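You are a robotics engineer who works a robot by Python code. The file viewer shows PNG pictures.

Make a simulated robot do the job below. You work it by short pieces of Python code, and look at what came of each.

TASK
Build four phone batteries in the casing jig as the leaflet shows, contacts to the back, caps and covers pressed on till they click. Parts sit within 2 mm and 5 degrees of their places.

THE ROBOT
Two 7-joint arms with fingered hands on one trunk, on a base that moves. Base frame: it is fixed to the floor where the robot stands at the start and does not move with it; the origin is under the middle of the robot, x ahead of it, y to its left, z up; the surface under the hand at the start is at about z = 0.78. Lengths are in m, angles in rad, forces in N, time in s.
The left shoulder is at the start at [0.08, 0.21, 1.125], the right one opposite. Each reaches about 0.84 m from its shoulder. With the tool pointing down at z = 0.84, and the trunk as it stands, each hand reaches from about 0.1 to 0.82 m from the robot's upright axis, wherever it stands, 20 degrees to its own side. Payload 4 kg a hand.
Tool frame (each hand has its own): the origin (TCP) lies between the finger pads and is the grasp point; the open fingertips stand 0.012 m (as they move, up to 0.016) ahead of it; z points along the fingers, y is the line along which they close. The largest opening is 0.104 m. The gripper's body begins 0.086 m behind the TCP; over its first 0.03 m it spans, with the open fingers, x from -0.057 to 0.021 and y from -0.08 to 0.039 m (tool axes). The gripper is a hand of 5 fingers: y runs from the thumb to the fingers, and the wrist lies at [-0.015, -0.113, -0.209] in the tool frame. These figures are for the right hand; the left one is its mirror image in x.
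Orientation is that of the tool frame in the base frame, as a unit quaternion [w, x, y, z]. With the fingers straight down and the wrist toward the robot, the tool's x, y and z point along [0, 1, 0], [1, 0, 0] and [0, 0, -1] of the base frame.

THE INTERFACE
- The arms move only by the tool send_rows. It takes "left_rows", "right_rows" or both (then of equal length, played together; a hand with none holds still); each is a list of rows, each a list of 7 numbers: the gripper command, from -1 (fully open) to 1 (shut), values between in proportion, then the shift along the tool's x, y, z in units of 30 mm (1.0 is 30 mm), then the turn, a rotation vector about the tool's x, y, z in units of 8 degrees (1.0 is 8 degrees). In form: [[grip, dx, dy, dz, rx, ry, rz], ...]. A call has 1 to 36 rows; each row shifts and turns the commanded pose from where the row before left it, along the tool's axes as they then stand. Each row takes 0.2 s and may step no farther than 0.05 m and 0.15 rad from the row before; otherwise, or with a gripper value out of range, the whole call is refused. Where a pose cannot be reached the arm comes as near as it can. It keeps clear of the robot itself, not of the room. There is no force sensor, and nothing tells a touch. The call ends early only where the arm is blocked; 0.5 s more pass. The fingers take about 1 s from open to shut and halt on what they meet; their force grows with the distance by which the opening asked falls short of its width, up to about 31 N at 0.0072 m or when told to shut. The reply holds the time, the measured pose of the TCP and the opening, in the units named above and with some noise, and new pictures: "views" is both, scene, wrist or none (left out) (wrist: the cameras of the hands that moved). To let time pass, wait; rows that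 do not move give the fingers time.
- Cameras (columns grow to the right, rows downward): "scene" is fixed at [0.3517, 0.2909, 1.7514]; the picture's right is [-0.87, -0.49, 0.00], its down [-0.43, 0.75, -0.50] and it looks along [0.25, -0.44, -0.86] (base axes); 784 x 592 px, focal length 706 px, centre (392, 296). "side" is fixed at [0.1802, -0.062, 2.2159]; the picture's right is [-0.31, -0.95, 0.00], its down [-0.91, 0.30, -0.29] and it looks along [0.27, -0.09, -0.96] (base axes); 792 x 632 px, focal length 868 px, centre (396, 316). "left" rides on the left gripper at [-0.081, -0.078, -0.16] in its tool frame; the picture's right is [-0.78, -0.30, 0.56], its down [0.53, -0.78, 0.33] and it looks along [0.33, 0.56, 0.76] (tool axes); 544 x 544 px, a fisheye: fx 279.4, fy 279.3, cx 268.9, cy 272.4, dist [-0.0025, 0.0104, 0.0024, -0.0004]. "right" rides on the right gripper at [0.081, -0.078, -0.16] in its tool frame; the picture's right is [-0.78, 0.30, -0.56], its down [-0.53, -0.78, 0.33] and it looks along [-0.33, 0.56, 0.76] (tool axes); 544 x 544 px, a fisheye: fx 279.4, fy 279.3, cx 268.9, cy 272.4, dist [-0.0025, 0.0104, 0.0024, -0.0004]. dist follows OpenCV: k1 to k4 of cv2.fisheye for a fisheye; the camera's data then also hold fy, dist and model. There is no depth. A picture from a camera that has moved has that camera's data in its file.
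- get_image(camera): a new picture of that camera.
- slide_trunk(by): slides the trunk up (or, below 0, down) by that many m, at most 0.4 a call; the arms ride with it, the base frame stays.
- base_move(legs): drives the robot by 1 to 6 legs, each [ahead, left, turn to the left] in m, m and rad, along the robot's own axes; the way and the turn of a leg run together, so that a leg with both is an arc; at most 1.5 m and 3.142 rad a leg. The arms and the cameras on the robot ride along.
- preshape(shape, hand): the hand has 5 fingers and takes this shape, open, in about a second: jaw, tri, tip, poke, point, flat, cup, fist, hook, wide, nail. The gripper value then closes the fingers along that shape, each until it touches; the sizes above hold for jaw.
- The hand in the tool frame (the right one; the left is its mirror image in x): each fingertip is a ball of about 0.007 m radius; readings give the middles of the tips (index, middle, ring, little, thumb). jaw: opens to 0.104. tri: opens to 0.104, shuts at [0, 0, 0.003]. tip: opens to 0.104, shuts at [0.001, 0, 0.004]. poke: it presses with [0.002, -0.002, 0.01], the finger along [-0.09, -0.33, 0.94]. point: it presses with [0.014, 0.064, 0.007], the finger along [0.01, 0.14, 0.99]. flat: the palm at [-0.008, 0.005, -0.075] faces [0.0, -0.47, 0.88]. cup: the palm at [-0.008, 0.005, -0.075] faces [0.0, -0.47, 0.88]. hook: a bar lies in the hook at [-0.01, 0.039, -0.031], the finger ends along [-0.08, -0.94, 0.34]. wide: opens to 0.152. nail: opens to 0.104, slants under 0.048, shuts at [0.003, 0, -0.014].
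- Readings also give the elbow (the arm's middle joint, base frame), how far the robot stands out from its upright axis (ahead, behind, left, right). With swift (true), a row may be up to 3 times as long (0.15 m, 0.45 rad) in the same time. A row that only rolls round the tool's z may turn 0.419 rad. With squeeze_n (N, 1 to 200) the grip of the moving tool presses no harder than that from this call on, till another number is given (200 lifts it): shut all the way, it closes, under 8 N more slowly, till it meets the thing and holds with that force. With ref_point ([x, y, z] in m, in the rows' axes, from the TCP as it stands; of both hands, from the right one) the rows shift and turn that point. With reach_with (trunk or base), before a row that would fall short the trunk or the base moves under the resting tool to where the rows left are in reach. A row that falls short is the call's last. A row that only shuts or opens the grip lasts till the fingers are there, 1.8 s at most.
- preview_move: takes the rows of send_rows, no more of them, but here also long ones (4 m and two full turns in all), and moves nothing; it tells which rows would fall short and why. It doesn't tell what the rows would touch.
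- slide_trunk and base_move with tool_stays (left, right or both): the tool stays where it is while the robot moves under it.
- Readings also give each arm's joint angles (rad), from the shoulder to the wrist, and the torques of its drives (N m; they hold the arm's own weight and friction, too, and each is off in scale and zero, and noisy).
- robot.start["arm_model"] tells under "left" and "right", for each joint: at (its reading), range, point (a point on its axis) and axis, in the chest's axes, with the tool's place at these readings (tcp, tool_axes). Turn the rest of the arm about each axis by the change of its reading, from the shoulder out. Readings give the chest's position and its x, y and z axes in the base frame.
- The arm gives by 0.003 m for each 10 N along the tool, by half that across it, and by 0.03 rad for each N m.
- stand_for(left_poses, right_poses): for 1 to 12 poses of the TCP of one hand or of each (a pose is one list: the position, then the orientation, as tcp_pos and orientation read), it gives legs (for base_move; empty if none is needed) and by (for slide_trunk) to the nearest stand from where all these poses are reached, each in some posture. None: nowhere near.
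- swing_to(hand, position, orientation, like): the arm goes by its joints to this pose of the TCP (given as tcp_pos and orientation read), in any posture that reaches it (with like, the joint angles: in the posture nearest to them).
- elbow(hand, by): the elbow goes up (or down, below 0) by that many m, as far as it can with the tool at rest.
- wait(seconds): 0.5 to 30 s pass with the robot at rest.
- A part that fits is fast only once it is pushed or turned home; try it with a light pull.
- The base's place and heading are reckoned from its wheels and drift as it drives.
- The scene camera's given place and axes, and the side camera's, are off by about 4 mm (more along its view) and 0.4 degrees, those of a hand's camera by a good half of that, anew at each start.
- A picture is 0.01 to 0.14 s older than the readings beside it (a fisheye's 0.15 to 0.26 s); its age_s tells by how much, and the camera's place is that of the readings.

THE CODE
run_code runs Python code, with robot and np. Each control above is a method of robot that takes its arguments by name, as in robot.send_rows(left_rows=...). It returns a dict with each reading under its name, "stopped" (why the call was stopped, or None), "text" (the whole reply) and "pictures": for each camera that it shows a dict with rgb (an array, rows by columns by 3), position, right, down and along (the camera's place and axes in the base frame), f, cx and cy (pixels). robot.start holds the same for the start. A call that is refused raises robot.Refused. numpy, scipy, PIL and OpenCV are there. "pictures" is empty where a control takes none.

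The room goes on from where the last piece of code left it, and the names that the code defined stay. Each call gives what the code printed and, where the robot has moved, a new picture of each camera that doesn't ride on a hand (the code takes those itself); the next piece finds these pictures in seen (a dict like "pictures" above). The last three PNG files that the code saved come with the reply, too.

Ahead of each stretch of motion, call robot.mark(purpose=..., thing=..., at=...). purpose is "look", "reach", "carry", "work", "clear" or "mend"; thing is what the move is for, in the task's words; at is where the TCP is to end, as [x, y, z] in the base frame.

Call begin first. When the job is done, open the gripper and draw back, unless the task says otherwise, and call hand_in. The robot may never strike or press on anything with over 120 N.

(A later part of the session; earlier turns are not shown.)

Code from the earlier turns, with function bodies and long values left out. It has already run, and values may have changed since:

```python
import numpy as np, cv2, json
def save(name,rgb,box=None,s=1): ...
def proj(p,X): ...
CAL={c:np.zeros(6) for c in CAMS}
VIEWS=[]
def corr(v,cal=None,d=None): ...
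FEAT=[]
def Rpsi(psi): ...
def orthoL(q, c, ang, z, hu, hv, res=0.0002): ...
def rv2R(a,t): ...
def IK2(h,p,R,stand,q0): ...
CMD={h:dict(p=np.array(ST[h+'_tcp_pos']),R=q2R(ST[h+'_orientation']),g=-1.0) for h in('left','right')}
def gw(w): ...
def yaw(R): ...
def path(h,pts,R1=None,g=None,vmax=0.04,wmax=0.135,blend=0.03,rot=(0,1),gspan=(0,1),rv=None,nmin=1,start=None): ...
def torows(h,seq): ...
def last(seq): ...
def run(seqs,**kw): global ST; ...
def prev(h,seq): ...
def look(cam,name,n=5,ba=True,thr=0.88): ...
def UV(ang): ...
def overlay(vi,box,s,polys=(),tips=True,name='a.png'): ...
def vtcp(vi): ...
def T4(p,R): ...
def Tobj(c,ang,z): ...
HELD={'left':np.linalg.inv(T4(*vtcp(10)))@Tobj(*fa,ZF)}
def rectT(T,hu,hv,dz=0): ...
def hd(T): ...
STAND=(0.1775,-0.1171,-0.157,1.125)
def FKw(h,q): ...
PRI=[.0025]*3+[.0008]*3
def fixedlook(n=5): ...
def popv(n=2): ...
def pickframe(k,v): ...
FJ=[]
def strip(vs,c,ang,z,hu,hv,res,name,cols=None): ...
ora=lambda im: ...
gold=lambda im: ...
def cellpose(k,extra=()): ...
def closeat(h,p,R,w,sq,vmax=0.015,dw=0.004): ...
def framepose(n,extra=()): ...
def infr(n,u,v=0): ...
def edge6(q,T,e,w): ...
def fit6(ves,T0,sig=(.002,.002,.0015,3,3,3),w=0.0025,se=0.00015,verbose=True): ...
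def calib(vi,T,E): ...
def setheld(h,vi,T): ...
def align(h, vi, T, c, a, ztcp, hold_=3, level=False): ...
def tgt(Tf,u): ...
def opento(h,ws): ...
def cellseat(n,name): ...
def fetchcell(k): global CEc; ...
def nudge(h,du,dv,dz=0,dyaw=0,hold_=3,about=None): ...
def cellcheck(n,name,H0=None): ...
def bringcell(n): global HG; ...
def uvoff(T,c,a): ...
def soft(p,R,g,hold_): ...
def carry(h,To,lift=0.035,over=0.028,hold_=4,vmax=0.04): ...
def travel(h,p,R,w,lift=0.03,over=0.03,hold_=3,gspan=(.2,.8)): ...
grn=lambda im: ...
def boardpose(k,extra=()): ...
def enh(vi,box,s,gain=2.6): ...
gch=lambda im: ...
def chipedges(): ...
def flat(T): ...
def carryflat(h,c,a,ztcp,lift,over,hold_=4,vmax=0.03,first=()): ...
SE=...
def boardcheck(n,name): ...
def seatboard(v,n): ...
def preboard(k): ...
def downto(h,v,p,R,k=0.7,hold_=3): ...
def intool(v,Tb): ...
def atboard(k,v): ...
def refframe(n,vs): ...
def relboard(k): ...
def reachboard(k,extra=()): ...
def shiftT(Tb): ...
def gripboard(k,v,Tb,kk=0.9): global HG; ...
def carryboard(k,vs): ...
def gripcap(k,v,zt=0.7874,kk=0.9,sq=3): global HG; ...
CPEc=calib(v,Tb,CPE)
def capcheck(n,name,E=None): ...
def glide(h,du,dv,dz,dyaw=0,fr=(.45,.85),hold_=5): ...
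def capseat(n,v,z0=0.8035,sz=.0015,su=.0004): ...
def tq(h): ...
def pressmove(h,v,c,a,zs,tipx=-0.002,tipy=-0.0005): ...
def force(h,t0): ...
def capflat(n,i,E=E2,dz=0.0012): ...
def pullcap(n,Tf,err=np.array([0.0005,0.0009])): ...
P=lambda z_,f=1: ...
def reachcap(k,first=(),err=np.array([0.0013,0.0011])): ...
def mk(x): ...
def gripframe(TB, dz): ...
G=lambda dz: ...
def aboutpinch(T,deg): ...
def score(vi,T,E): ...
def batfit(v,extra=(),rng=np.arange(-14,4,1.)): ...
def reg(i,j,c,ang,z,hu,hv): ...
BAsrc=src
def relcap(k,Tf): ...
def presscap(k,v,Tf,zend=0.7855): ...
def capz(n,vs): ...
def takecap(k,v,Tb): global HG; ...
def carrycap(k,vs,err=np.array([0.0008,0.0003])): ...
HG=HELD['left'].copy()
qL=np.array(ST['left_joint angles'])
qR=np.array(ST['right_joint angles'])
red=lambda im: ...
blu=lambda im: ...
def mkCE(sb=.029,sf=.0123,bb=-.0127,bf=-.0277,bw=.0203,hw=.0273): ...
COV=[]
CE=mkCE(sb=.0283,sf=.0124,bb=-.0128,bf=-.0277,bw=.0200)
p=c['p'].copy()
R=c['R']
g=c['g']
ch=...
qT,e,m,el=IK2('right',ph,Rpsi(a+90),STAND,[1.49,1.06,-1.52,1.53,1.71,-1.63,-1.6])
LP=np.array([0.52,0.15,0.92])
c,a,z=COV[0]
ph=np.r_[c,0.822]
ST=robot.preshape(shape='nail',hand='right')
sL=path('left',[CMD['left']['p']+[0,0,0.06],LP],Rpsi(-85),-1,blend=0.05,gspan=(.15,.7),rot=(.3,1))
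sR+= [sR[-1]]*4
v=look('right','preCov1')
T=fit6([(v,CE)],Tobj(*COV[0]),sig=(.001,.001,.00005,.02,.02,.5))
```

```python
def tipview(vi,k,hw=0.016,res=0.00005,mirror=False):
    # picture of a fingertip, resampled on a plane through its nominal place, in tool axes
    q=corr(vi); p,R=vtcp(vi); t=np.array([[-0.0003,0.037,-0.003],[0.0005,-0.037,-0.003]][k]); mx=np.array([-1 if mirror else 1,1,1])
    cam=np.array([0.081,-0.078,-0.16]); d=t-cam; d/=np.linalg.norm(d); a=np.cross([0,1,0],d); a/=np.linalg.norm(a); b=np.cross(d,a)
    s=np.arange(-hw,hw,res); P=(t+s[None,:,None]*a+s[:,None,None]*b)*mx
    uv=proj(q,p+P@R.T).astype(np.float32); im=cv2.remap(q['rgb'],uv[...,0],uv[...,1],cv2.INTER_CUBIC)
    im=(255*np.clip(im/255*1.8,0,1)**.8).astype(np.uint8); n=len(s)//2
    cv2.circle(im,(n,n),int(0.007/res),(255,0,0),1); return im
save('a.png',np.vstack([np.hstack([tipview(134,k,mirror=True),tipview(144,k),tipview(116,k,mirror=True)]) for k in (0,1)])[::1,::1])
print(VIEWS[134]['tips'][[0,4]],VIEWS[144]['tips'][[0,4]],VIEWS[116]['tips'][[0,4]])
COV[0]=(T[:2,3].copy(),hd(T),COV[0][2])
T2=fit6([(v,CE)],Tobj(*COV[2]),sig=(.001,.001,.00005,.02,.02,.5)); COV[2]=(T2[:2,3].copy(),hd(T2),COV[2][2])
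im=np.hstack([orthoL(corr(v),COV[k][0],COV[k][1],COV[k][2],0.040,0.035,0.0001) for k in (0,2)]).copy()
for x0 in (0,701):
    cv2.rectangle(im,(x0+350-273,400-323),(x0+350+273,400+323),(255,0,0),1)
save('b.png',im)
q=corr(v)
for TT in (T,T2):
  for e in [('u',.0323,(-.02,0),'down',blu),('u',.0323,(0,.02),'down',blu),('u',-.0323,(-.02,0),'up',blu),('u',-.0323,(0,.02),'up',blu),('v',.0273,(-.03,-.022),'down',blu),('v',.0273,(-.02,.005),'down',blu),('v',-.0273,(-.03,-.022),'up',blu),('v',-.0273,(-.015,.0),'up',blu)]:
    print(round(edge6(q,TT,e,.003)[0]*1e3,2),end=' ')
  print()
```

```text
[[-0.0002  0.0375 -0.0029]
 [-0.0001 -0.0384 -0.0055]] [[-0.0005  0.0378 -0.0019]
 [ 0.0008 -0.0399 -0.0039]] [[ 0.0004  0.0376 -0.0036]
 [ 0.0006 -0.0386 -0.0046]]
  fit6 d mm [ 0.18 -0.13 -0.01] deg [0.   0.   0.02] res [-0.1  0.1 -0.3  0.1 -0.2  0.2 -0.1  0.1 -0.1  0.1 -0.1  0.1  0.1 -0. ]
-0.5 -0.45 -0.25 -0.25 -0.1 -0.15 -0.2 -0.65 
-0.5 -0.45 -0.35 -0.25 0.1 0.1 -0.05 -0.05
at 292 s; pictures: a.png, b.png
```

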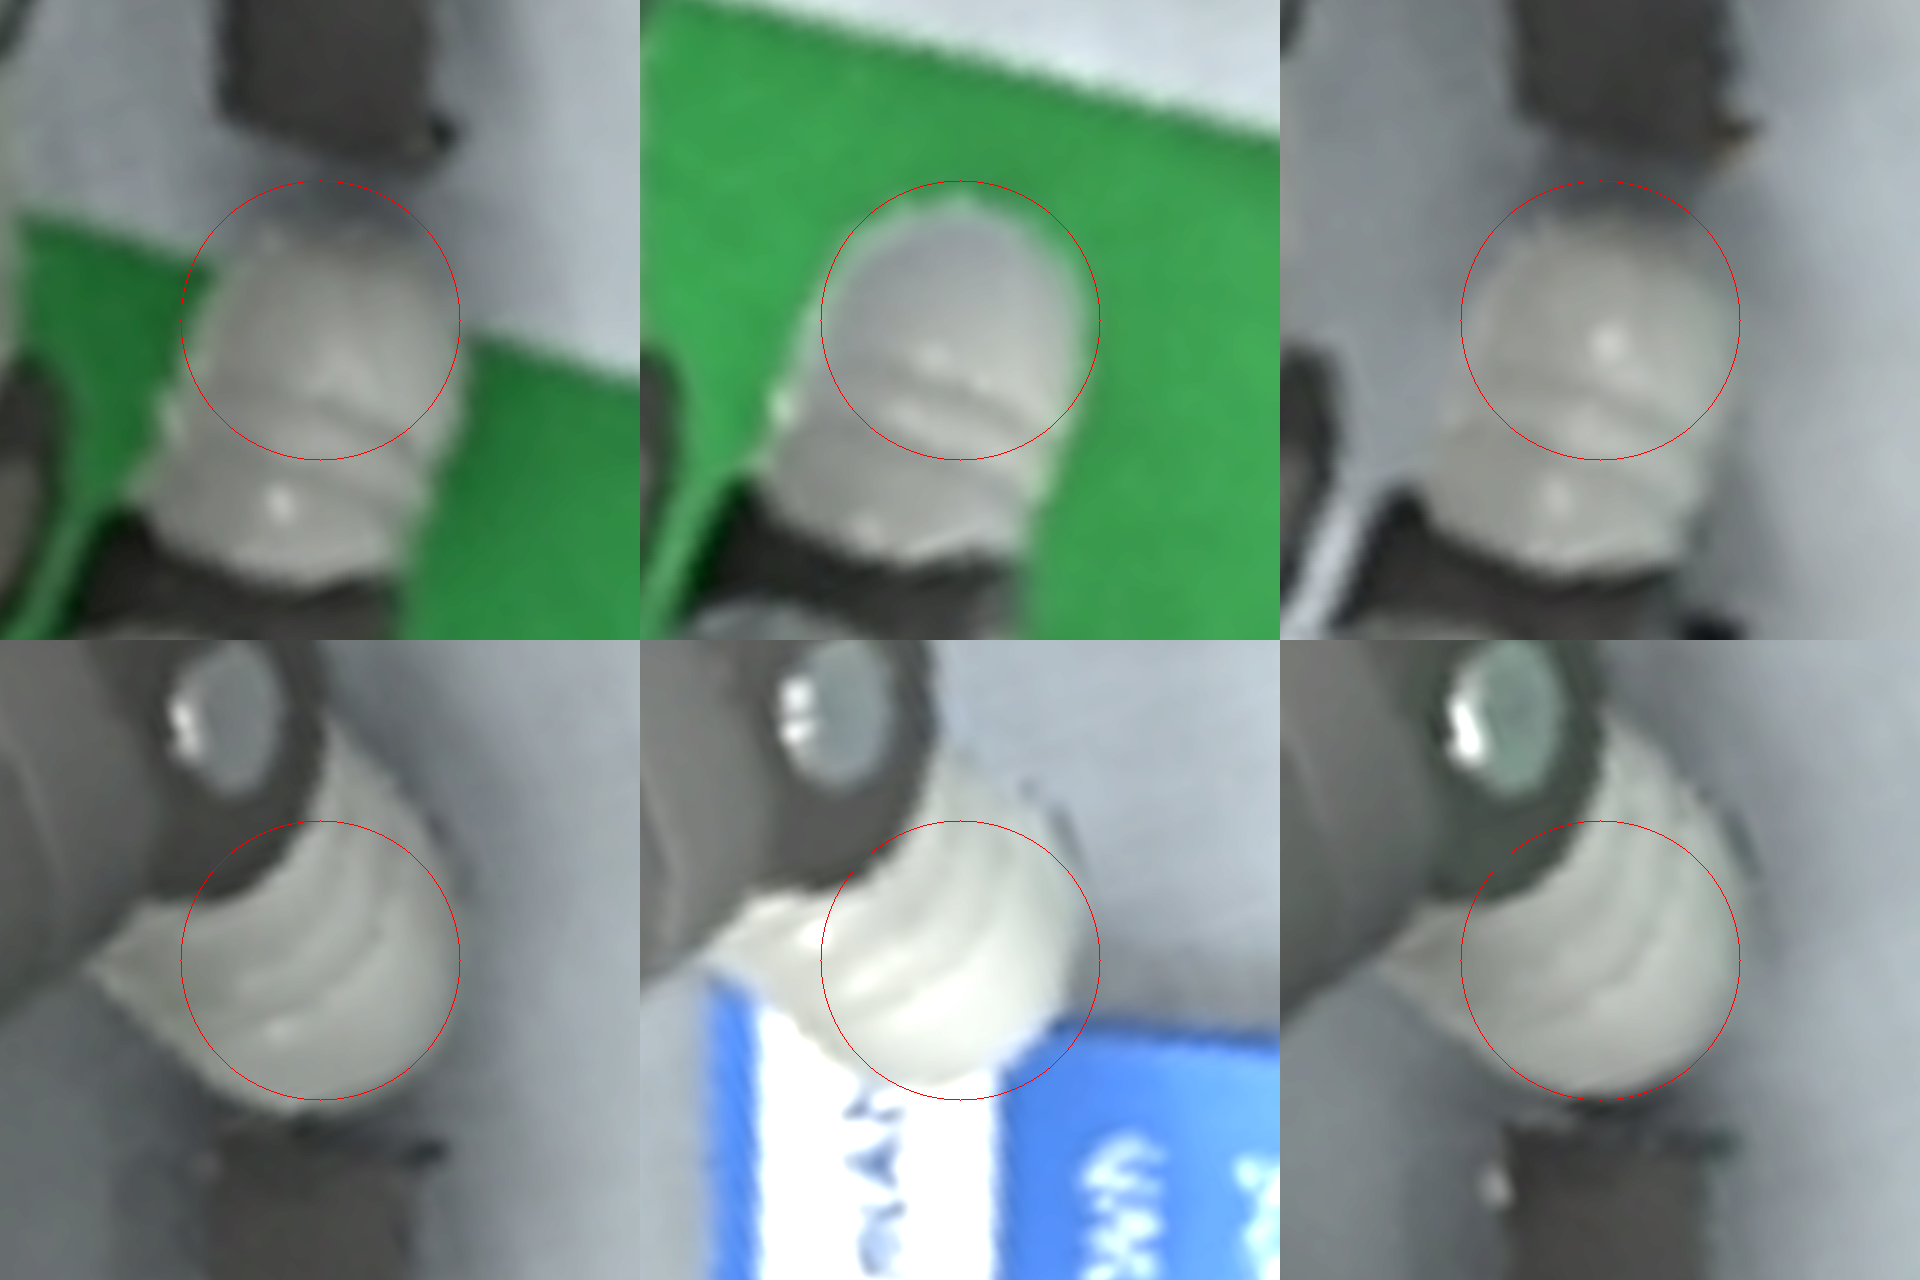

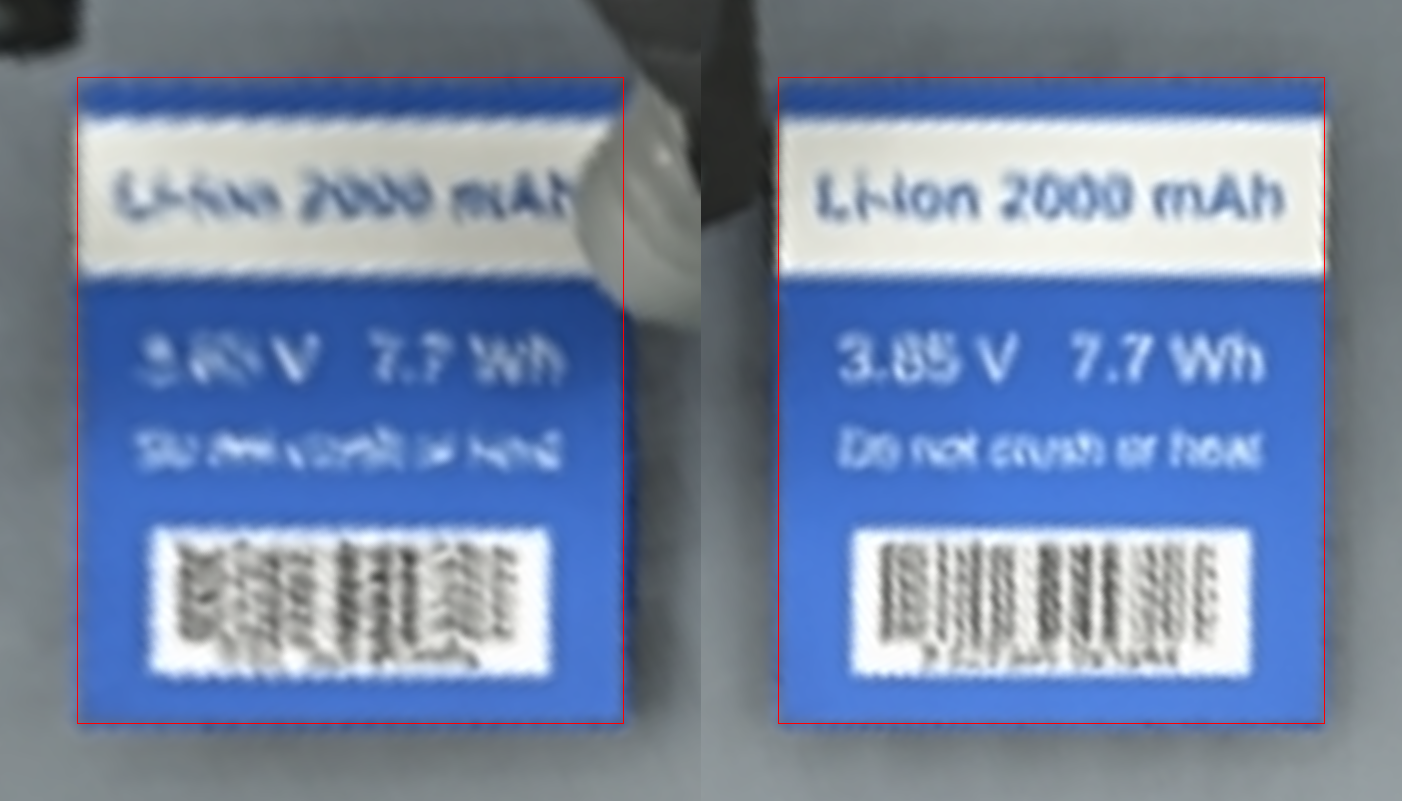

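```python
CE=mkCE(sb=.02855,sf=.01285,bb=-.01255,bf=-.02725,bw=.0200)
CEo=[('u',.0322,(-.02,0),'down',blu),('u',.0322,(0,.02),'down',blu),('u',-.0322,(-.02,0),'up',blu),('u',-.0322,(0,.02),'up',blu),('v',.0273,(-.031,-.022),'down',blu),('v',-.0273,(-.031,-.022),'up',blu)]
for k in range(4):
    c,a,z=COV[k]; COV[k]=(c-0.00035*UV(a)[0][:2],a,z)
def retire(c,r,vi):
    n=0
    for f in FEAT:
        if np.abs(f['X'][:2]-c).max()<r and f['last']>vi and f['X'][2]>0.79: f['last']=vi; n+=1
    print('retired',n)
GX,GY=-0.0006,0.0003
def covgoal(k,zt):
    c,a,z=COV[k]; R=Rpsi(a+90); return np.r_[c,zt]-R[:,0]*GX-R[:,1]*GY,R
def covview(k,name):
    v=look('right',name); T=fit6([(v,CE)],Tobj(*COV[k]),sig=(.001,.001,.00005,.02,.02,.5),se=0.0001); COV[k]=(T[:2,3].copy(),hd(T),COV[k][2]); intoolR(v,T)
    overlay(v,(170,220,350,400),6,[rectT(T,.0322,.0273)]); return v,T
def intoolR(v,Tb):
    M=np.linalg.inv(T4(*vtcp(v)))@Tb; print('  in tool mm',(M[:3,3]*1e3).round(2),'yaw',round(hd(Tb)+90-yaw(vtcp(v)[1]),2),'tcp',vtcp(v)[0].round(4),'w',ST['right_gripper_width']); return M
p,R=covgoal(0,0.7938); pm,Rm=vtcp(v); C=CMD['right']; d=p-pm; d[:2]*=0.8; pc=C['p']+d; print(d*1e3)
Rc=rv2R([0,0,1],np.radians(-0.15))@C['R']; g=gw(0.062)
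run({'right':[(pc+[0,0,z_],Rc,g) for z_ in (0.022,0.014,0.008,0.0045,0.0018,0,0,0,0,0)]})
v,Tb=covview(0,'atCov1')
```

```text
[ -1.49676736   0.86263614 -28.30566445]
right t 295.7 p [ 0.4761 -0.506   0.795 ] yaw 85.56 err mm [-0.4  0.6  1.3] deg [-0.06  0.28  0.45] w 0.0617 stop None
145 atCov1 83 0.11 [-0.8 -0.1  0.4 -0.5  0.3 -0.4]
  fit6 d mm [-0.03  0.14  0.01] deg [ 0.   -0.   -0.14] res [-0.4  0.1 -1.   0.   0.2  0.  -0.  -0.  -0.1 -0.  -0.2  0.1  0.2 -0.1]
  in tool mm [-2.15 -0.21 -1.13] yaw -0.37 tcp [ 0.4758 -0.5067  0.795 ] w 0.0617
at 296 s; pictures: scene, side, a.png
```

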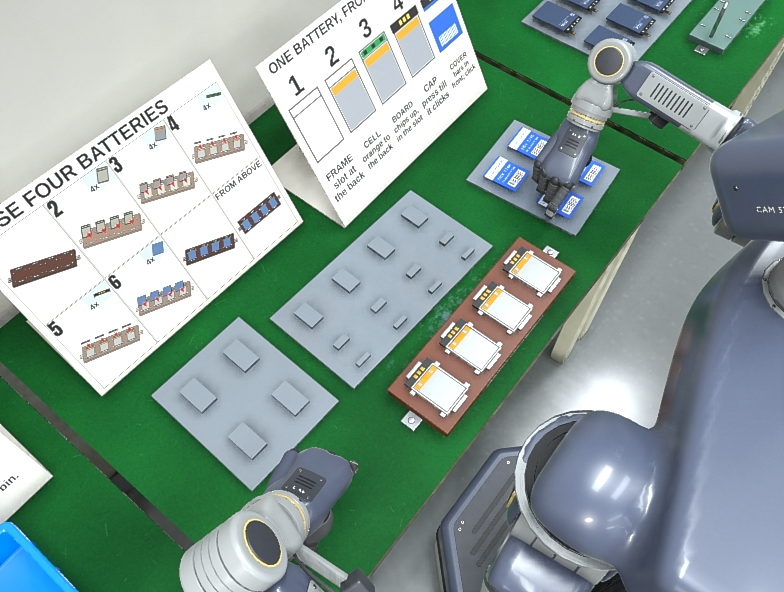

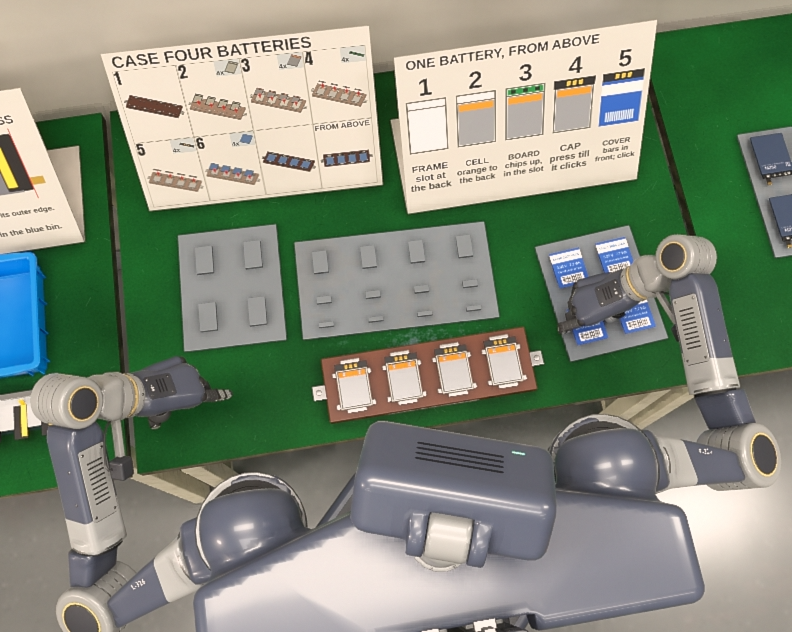

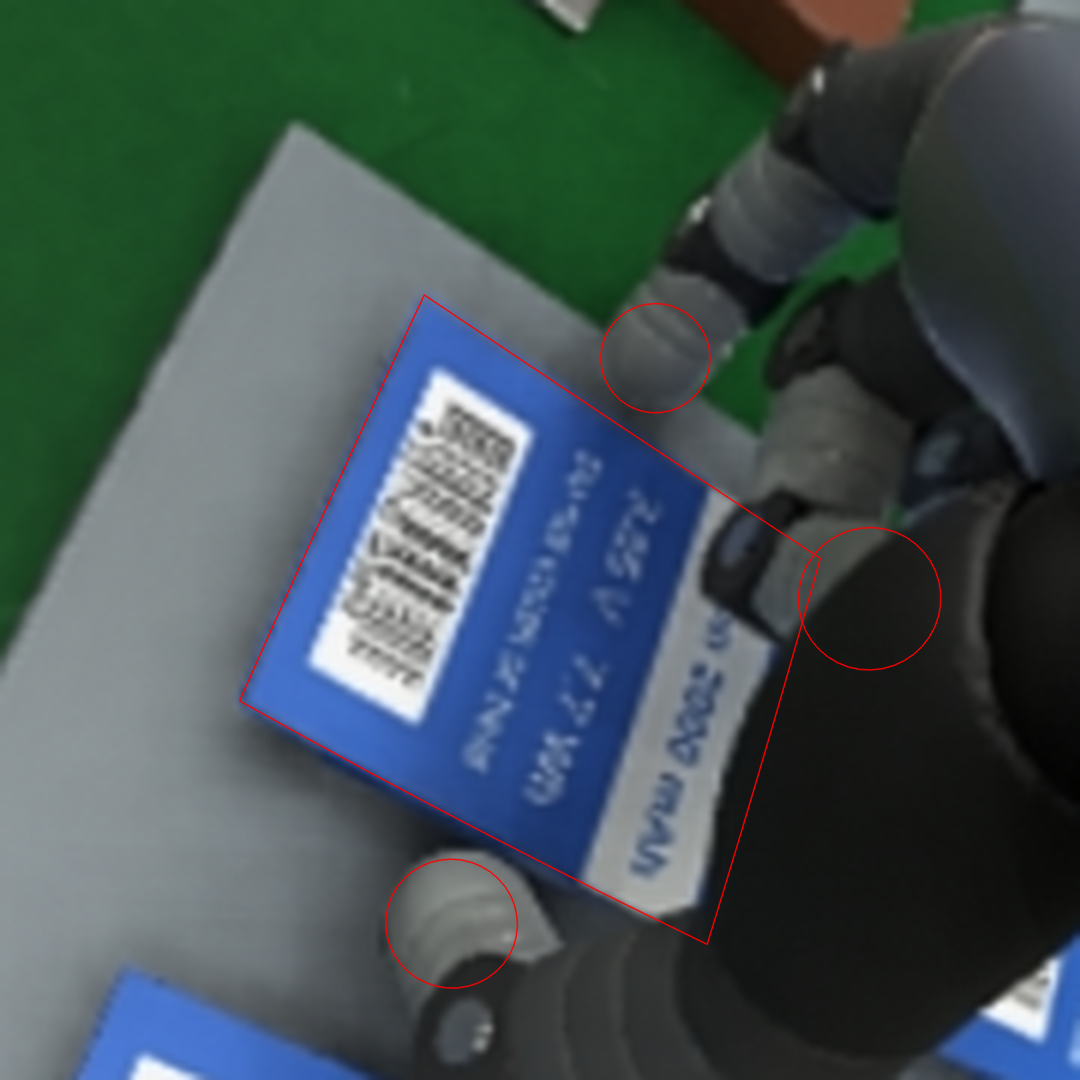

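```python
CH=[('u',.01285,sp,'up',red) for sp in [(-.024,-.01),(-.01,.002),(.002,.013)]]
for sp in [(-.017,-.003),(.003,.017)]: CH+=[('u',-.01255,sp,'down',red),('u',-.02725,sp,'up',red)]
CH+=[('v',.02,(-.025,-.015),'down',red),('v',-.02,(-.025,-.015),'up',red),('v',-.0273,(.015,.024),'up',red),('u',-.0322,(-.024,-.004),'up',blu),('u',-.0322,(.004,.024),'up',blu),('v',.0273,(-.030,-.012),'down',blu)]
Tb=fit6([(v,CH),(144,CH+CE[:2])],Tobj(*COV[0]),sig=(.001,.001,.0005,.02,.02,.5),se=0.0001); COV[0]=(Tb[:2,3].copy(),hd(Tb),COV[0][2]); print(COV[0]); intoolR(v,Tb)
CHc=calib(v,Tobj(*COV[0]),CH); print([round(e[1]*1e3,2) for e in CHc])
def gripcov(k,v,zt=0.7880,kk=1.0,sq=3):
    global HG
    retire(COV[k][0],0.04,len(VIEWS)-1)
    pm,Rm=vtcp(v); goal,_=covgoal(k,zt); d=goal-pm; d[:2]*=kk; c=CMD['right']; p=c['p']+d; p[2]=max(p[2],zt-0.0008); R=c['R']; h=-d[2]; print('d',(d*1e3).round(1),p)
    seq=[(p+[0,0,0.0085],R,gw(0.062))] if h>0.01 else []
    seq+=[(p+[0,0,0.0055],R,gw(0.062))]+[(p+[0,0,0.0035],R,gw(0.0585)),(p+[0,0,0.0015],R,gw(0.0585)),(p,R,gw(0.0585)),(p,R,gw(0.055)),(p,R,gw(0.0515))]+[(p,R,gw(0.047))]*4
    run({'right':seq},squeeze_n=sq)
    v=look('right','gripCov%d'%(k+1)); T=fit6([(v,CHc)],Tobj(*COV[k]),sig=(.0008,.0015,.0006,2,2,1),se=0.0001); HG=intoolR(v,T); HELD['right']=HG; print(ST['right_fingertips'][0],ST['right_fingertips'][4])
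    overlay(v,(170,220,350,400),6,[rectT(T,.0322,.0273)]); return v,T
v,T=gripcov(0,v)
```

```text
fit6 d mm [ 0.01 -0.09  0.  ] deg [-0.   -0.    0.08] res [ 0.1  0.1  0.1 -0.1 -0.  -0.1  0.  -0.1  0.2 -0.1 -0.  -0.   0.2 -0.  -0.   0.  -0.  -0.   0.   0.  -0.1  0.1  0.  -0.  -0.1 -0.1 -0. ]
(array([ 0.47788784, -0.50717803]), np.float64(-4.7606138727065), np.float64(0.7960690115438047))
  in tool mm [-2.16 -0.31 -1.13] yaw -0.29 tcp [ 0.4758 -0.5067  0.795 ] w 0.0617
[np.float64(12.95), np.float64(12.95), np.float64(12.9), np.float64(-12.6), np.float64(-27.25), np.float64(-12.65), np.float64(-27.25), np.float64(19.95), np.float64(-19.8), np.float64(-27.35), np.float64(-32.2), np.float64(-32.2), np.float64(27.45)]
retired 8
d [ 1.5 -0.7 -7. ] [ 0.47796655 -0.50729758  0.7872    ]
right t 300.9 p [ 0.4787 -0.5075  0.7881] yaw 85.71 err mm [ 0.7 -0.2  0.9] deg [-0.01  0.33  0.6 ] w 0.0554 stop None
146 gripCov1 77 0.09 [-2.4  0.5  1.6 -0.6 -0.8 -0.8]
  fit6 d mm [ 0.44 -0.23  1.49] deg [ 0.28 -0.53  0.13] res [ 0.1 -0.   0.   0.   0.   0.   0.   0.   0.  -0.1 -0.  -0.1  0. ]
  in tool mm [-0.53  0.38 -8.99] yaw -0.19 tcp [ 0.4777 -0.5078  0.7886] w 0.0554
[0.0002, 0.0334, -0.0076] [0.0006, -0.0331, -0.0089]
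at 302 s; pictures: scene, side, a.png
```

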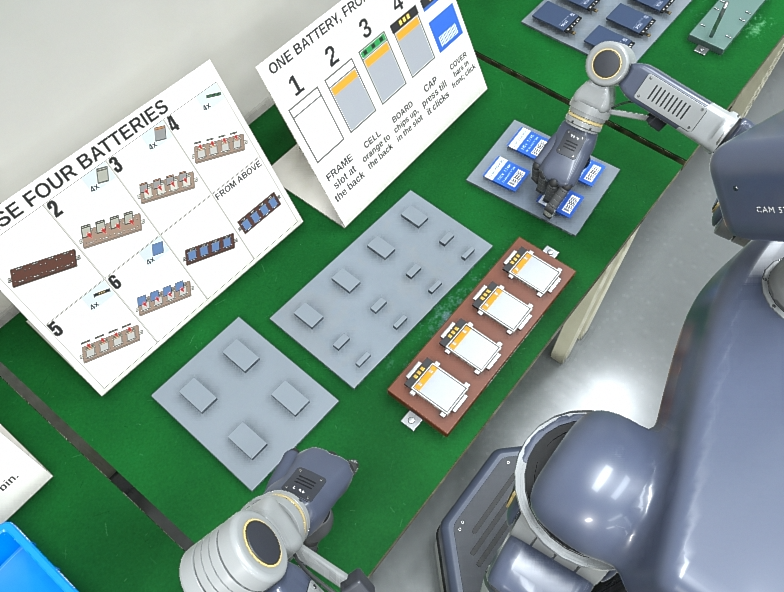

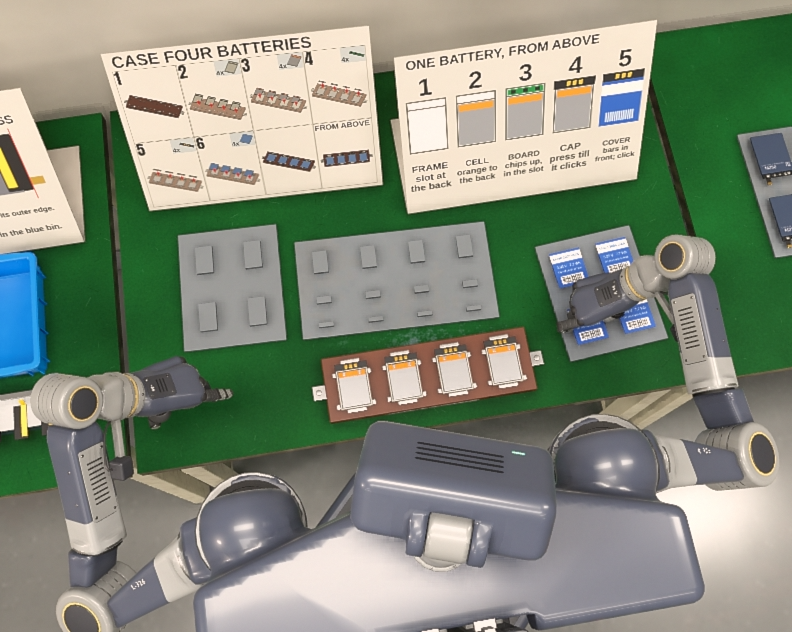

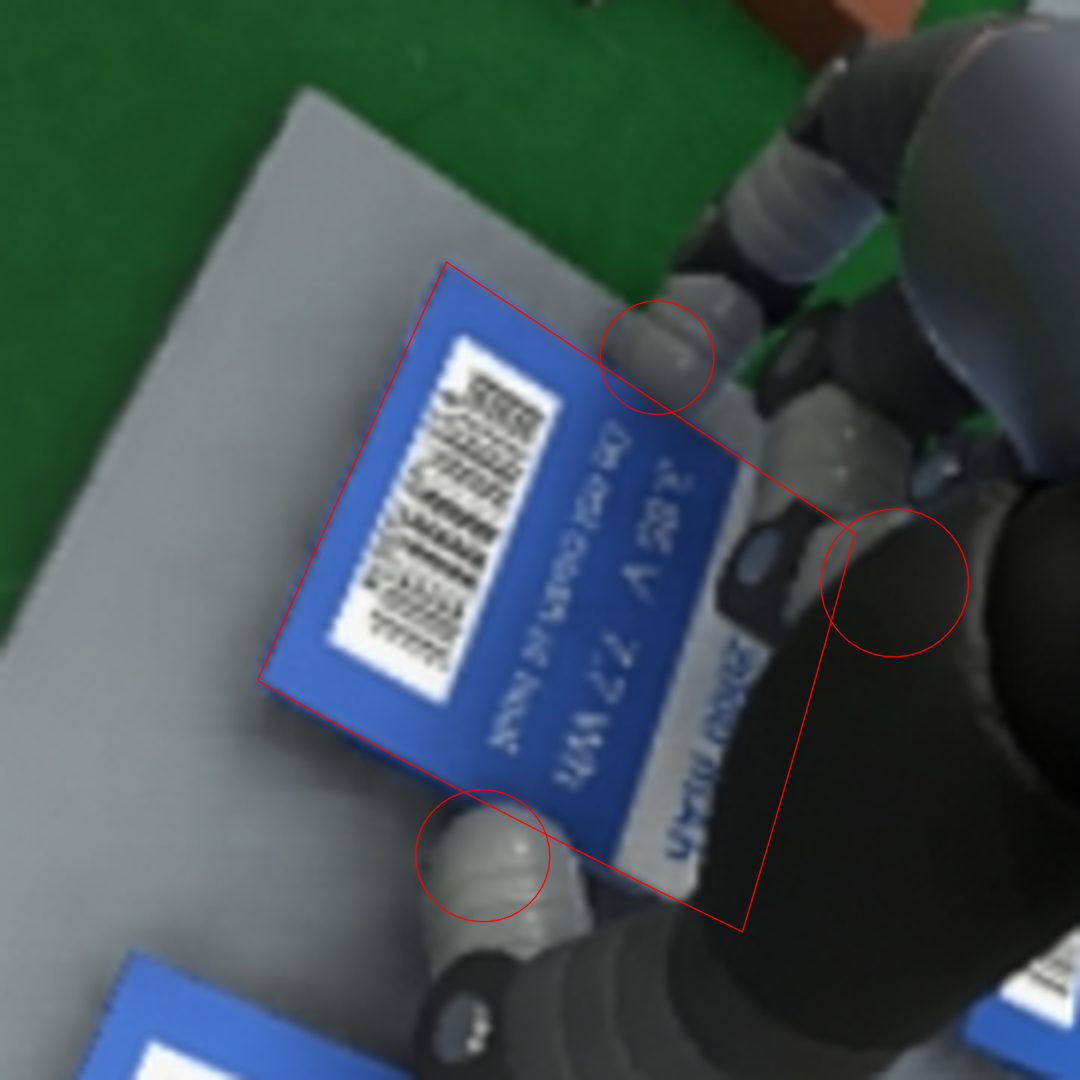

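```python
UV_=-0.0063
def carrycov(k,n,ztop=0.826,err=np.zeros(2)):
    c,a,z=infr(n,UV_); robot.mark(purpose='carry',thing='cover %d'%(k+1),at=[float(c[0]),float(c[1]),0.797])
    h='right'; Tc=T4(CMD[h]['p'],CMD[h]['R']); To=Tc@HELD[h]; Rz=rv2R([0,0,1],np.radians((a-hd(To)+180)%360-180-YE))
    R=Rz@Tc[:3,:3]; p=np.r_[c-err,0]+Rz@(Tc[:3,3]-To[:3,3]); p[2]=ztop+HELD[h][2,3]; p0=CMD[h]['p']; g=CMD[h]['g']; R0=CMD[h]['R']
    seq=[(p0+[0,0,z_],R0,g) for z_ in (0.0015,0.004,0.008)]
    seq+=path(h,[np.r_[p0[:2],0.828],np.r_[p[:2],0.832],p+[0,0,.003]],R,rot=(.1,.85),blend=0.025,vmax=0.035,start=last(seq))+[(p+[0,0,.0012],R,g)]+[(p,R,g)]*5
    run({h:seq})
YE=0.3
carrycov(0,0)
v=look('right','preN1'); print(CAL['right'])
T=fit6([(v,CHc)],T4(*vtcp(v))@HG,sig=(.0008,.0008,.001,3,8,.6),se=0.0001); intoolR(v,T)
overlay(v,(120,200,400,500),4,[rectT(T,.0322,.0273),rectT(Tobj(*FJ[0]),.0383,.0258),rectT(Tobj(*FJ[1]),.0383,.0258)],tips=False)
save('b.png',enh(v,(0,0,544,544),2,1.2))
```

```text
right t 307.0 p [ 0.4941 -0.0951  0.8168] yaw 80.93 err mm [-0.1  0.4 -0.2] deg [-0.1   0.24  0.22] w 0.0555 stop None
147 preN1 11 0.08 [-0.4  0.1 -1.  -0.7  0.7 -0.1]
[-0.00305998 -0.00113099  0.00002378  0.00273456  0.00078283 -0.00170462]
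  fit6 d mm [ 0.1  -0.25  0.2 ] deg [-0.55  0.37  0.03] res [ 0.  -0.   0.   0.   0.1  0.1  0.  -0.   0.  -0.  -0.  -0.  -0. ]
  in tool mm [-0.63  0.13 -9.2 ] yaw -0.17 tcp [ 0.4938 -0.0959  0.8163] w 0.0555
at 308 s; pictures: scene, side, a.png, b.png
```

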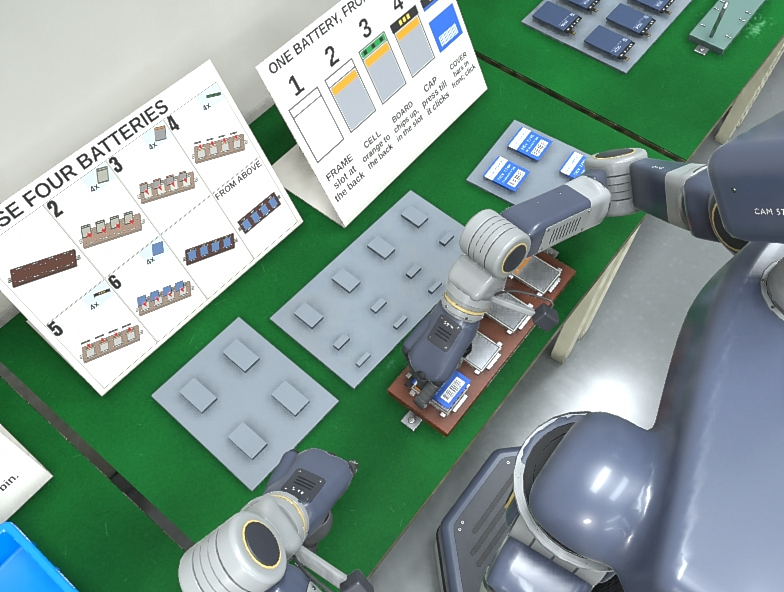

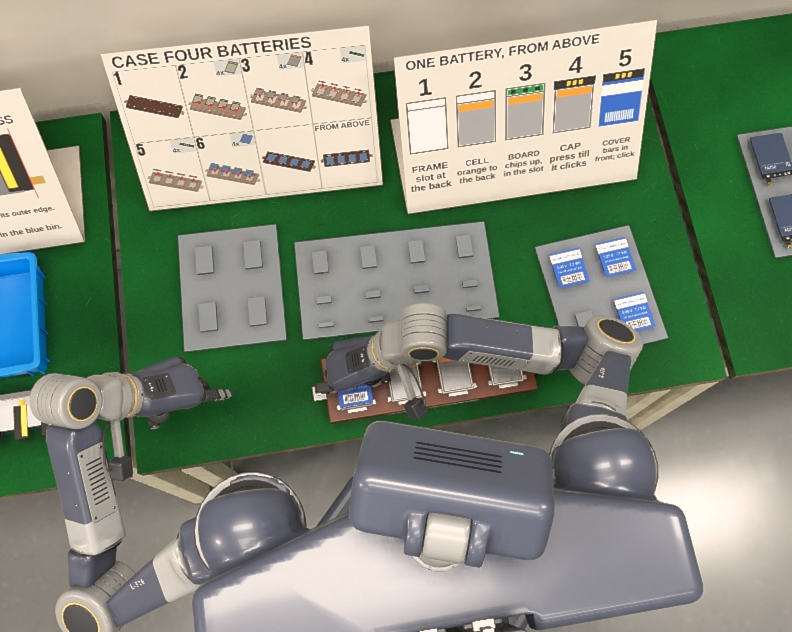

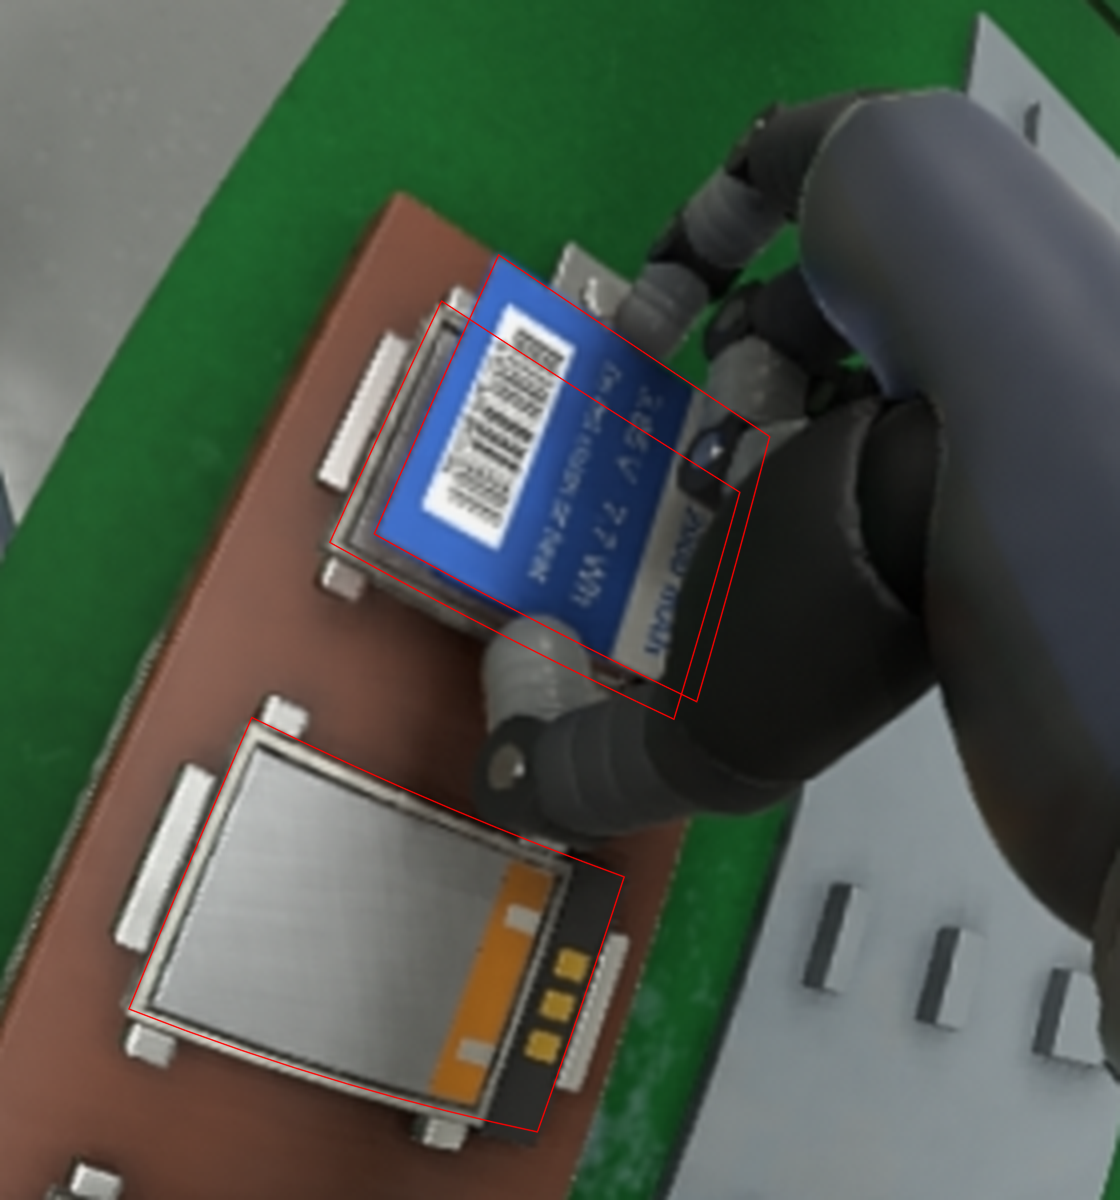

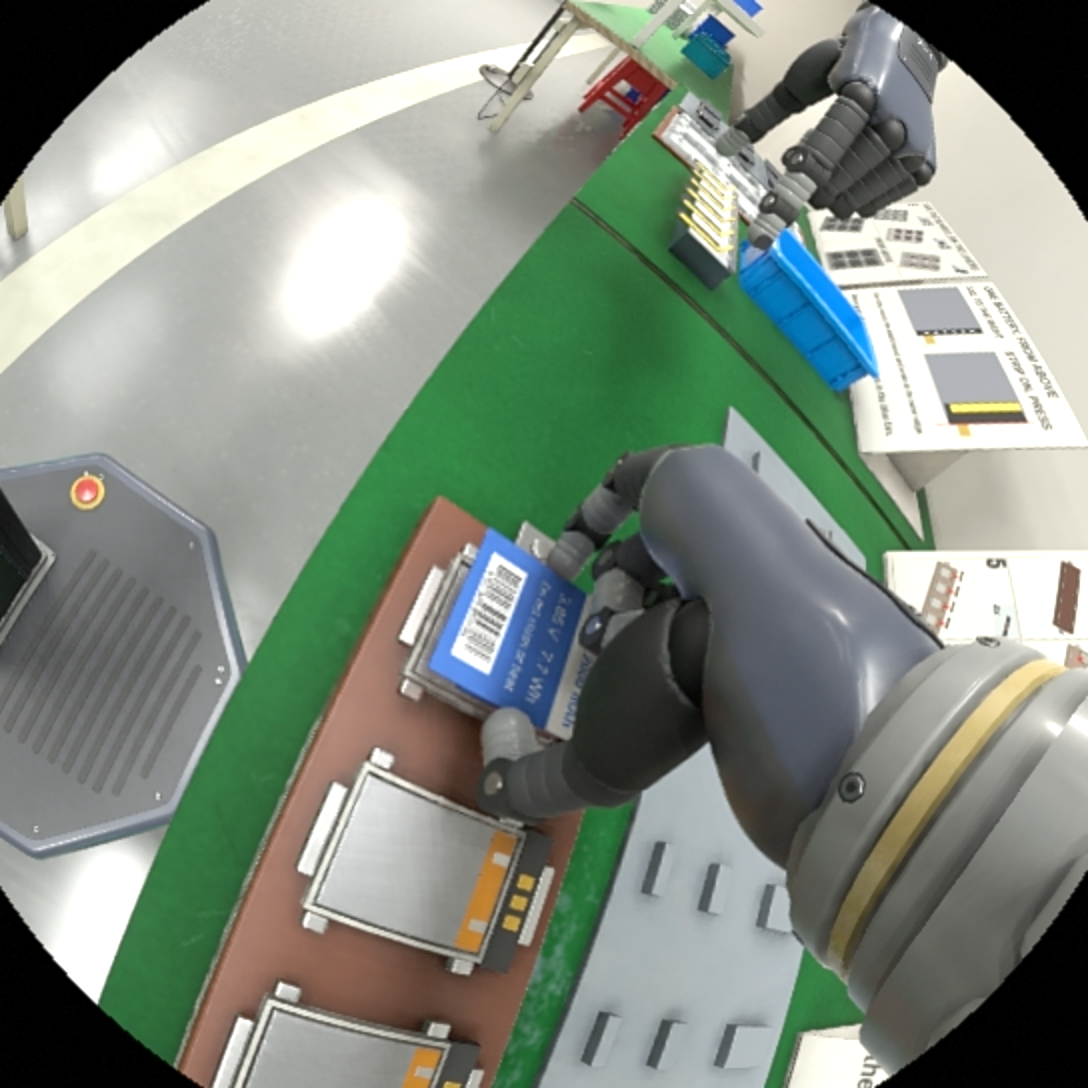

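```python
import types
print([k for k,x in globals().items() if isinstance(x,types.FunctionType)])
print([(np.round(f['X'],3).tolist()) for f in FEAT if 147 in f['obs']])
print({k:(x if k!='obs' else len(x)) for k,x in FEAT[-1].items()}); print(BAsrc[:900]); print(PRI)
for n in (1,2):
    T1=fit6([(v,SE)],Tobj(*FJ[n]),sig=(.001,.001,.00005,.01,.01,.5))
T1=fit6([(v,SE)],Tobj(*FJ[1]),sig=(.001,.001,.002,1,1,.5))
im=orthoL(corr(v),FJ[0][0],FJ[0][1],FJ[0][2],0.05,0.04,0.0001).copy(); im=(255*np.clip(im/255*1.6,0,1)**.8).astype(np.uint8); cv2.rectangle(im,(400-258,500-383),(400+258,500+383),(255,0,0),1)
im2=orthoL(corr(v),FJ[1][0],FJ[1][1],FJ[1][2],0.05,0.04,0.0001).copy(); cv2.rectangle(im2,(400-258,500-383),(400+258,500+383),(255,0,0),1)
save('a.png',np.hstack([im,im2]))
```

```text
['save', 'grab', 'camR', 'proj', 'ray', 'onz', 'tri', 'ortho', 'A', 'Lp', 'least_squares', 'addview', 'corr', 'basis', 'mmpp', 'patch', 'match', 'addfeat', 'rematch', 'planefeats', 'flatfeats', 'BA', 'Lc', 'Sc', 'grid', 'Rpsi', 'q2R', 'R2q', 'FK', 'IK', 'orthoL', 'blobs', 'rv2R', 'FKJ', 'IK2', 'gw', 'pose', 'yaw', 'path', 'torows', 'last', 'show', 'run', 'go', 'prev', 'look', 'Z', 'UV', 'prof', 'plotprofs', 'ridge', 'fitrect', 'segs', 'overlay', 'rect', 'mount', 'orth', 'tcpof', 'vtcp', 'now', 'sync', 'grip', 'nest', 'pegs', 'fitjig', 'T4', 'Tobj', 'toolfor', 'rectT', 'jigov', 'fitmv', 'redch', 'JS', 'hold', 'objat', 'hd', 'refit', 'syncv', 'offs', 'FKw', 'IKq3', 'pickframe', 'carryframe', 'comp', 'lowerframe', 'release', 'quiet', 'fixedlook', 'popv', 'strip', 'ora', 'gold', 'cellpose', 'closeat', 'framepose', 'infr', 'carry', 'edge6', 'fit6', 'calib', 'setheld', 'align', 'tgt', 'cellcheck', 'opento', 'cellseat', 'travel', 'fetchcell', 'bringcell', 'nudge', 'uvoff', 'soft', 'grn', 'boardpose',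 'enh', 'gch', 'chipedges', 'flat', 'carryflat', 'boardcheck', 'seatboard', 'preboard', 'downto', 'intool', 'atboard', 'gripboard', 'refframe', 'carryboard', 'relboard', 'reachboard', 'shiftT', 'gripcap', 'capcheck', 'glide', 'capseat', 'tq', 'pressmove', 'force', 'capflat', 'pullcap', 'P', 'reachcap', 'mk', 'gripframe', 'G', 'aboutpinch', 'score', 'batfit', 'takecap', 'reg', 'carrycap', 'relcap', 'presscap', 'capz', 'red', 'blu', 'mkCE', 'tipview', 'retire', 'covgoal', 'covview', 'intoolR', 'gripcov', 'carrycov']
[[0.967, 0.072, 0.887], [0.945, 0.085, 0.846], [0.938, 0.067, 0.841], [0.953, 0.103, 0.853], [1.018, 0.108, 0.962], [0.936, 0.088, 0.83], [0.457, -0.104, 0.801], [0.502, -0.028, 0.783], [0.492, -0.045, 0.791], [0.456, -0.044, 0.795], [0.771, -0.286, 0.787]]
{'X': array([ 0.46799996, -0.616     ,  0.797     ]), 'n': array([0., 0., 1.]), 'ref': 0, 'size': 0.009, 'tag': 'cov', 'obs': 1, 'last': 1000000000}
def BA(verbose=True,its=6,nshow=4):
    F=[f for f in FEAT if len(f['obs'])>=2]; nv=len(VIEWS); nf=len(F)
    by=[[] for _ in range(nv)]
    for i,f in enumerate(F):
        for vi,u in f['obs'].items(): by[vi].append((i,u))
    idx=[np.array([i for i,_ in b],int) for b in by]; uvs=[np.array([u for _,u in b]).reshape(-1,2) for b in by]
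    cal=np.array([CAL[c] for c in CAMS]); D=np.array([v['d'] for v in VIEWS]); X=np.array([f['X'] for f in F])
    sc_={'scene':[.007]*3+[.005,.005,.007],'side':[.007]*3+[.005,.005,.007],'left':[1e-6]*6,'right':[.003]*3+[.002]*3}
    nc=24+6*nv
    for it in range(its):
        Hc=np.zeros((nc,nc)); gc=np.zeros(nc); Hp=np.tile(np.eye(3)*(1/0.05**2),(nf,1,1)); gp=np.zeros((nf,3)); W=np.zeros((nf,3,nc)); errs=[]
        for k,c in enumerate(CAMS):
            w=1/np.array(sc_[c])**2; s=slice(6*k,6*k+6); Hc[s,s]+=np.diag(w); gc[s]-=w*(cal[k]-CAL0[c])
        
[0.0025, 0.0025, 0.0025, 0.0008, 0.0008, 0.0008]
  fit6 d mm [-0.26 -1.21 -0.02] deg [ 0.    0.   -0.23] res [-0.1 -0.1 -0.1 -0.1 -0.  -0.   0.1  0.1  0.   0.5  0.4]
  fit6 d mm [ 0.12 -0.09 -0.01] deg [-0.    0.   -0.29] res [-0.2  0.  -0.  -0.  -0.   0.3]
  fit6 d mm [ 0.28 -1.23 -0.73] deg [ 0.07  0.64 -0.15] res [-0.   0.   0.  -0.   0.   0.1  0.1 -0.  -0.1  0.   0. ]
at 308 s; pictures: a.png
```

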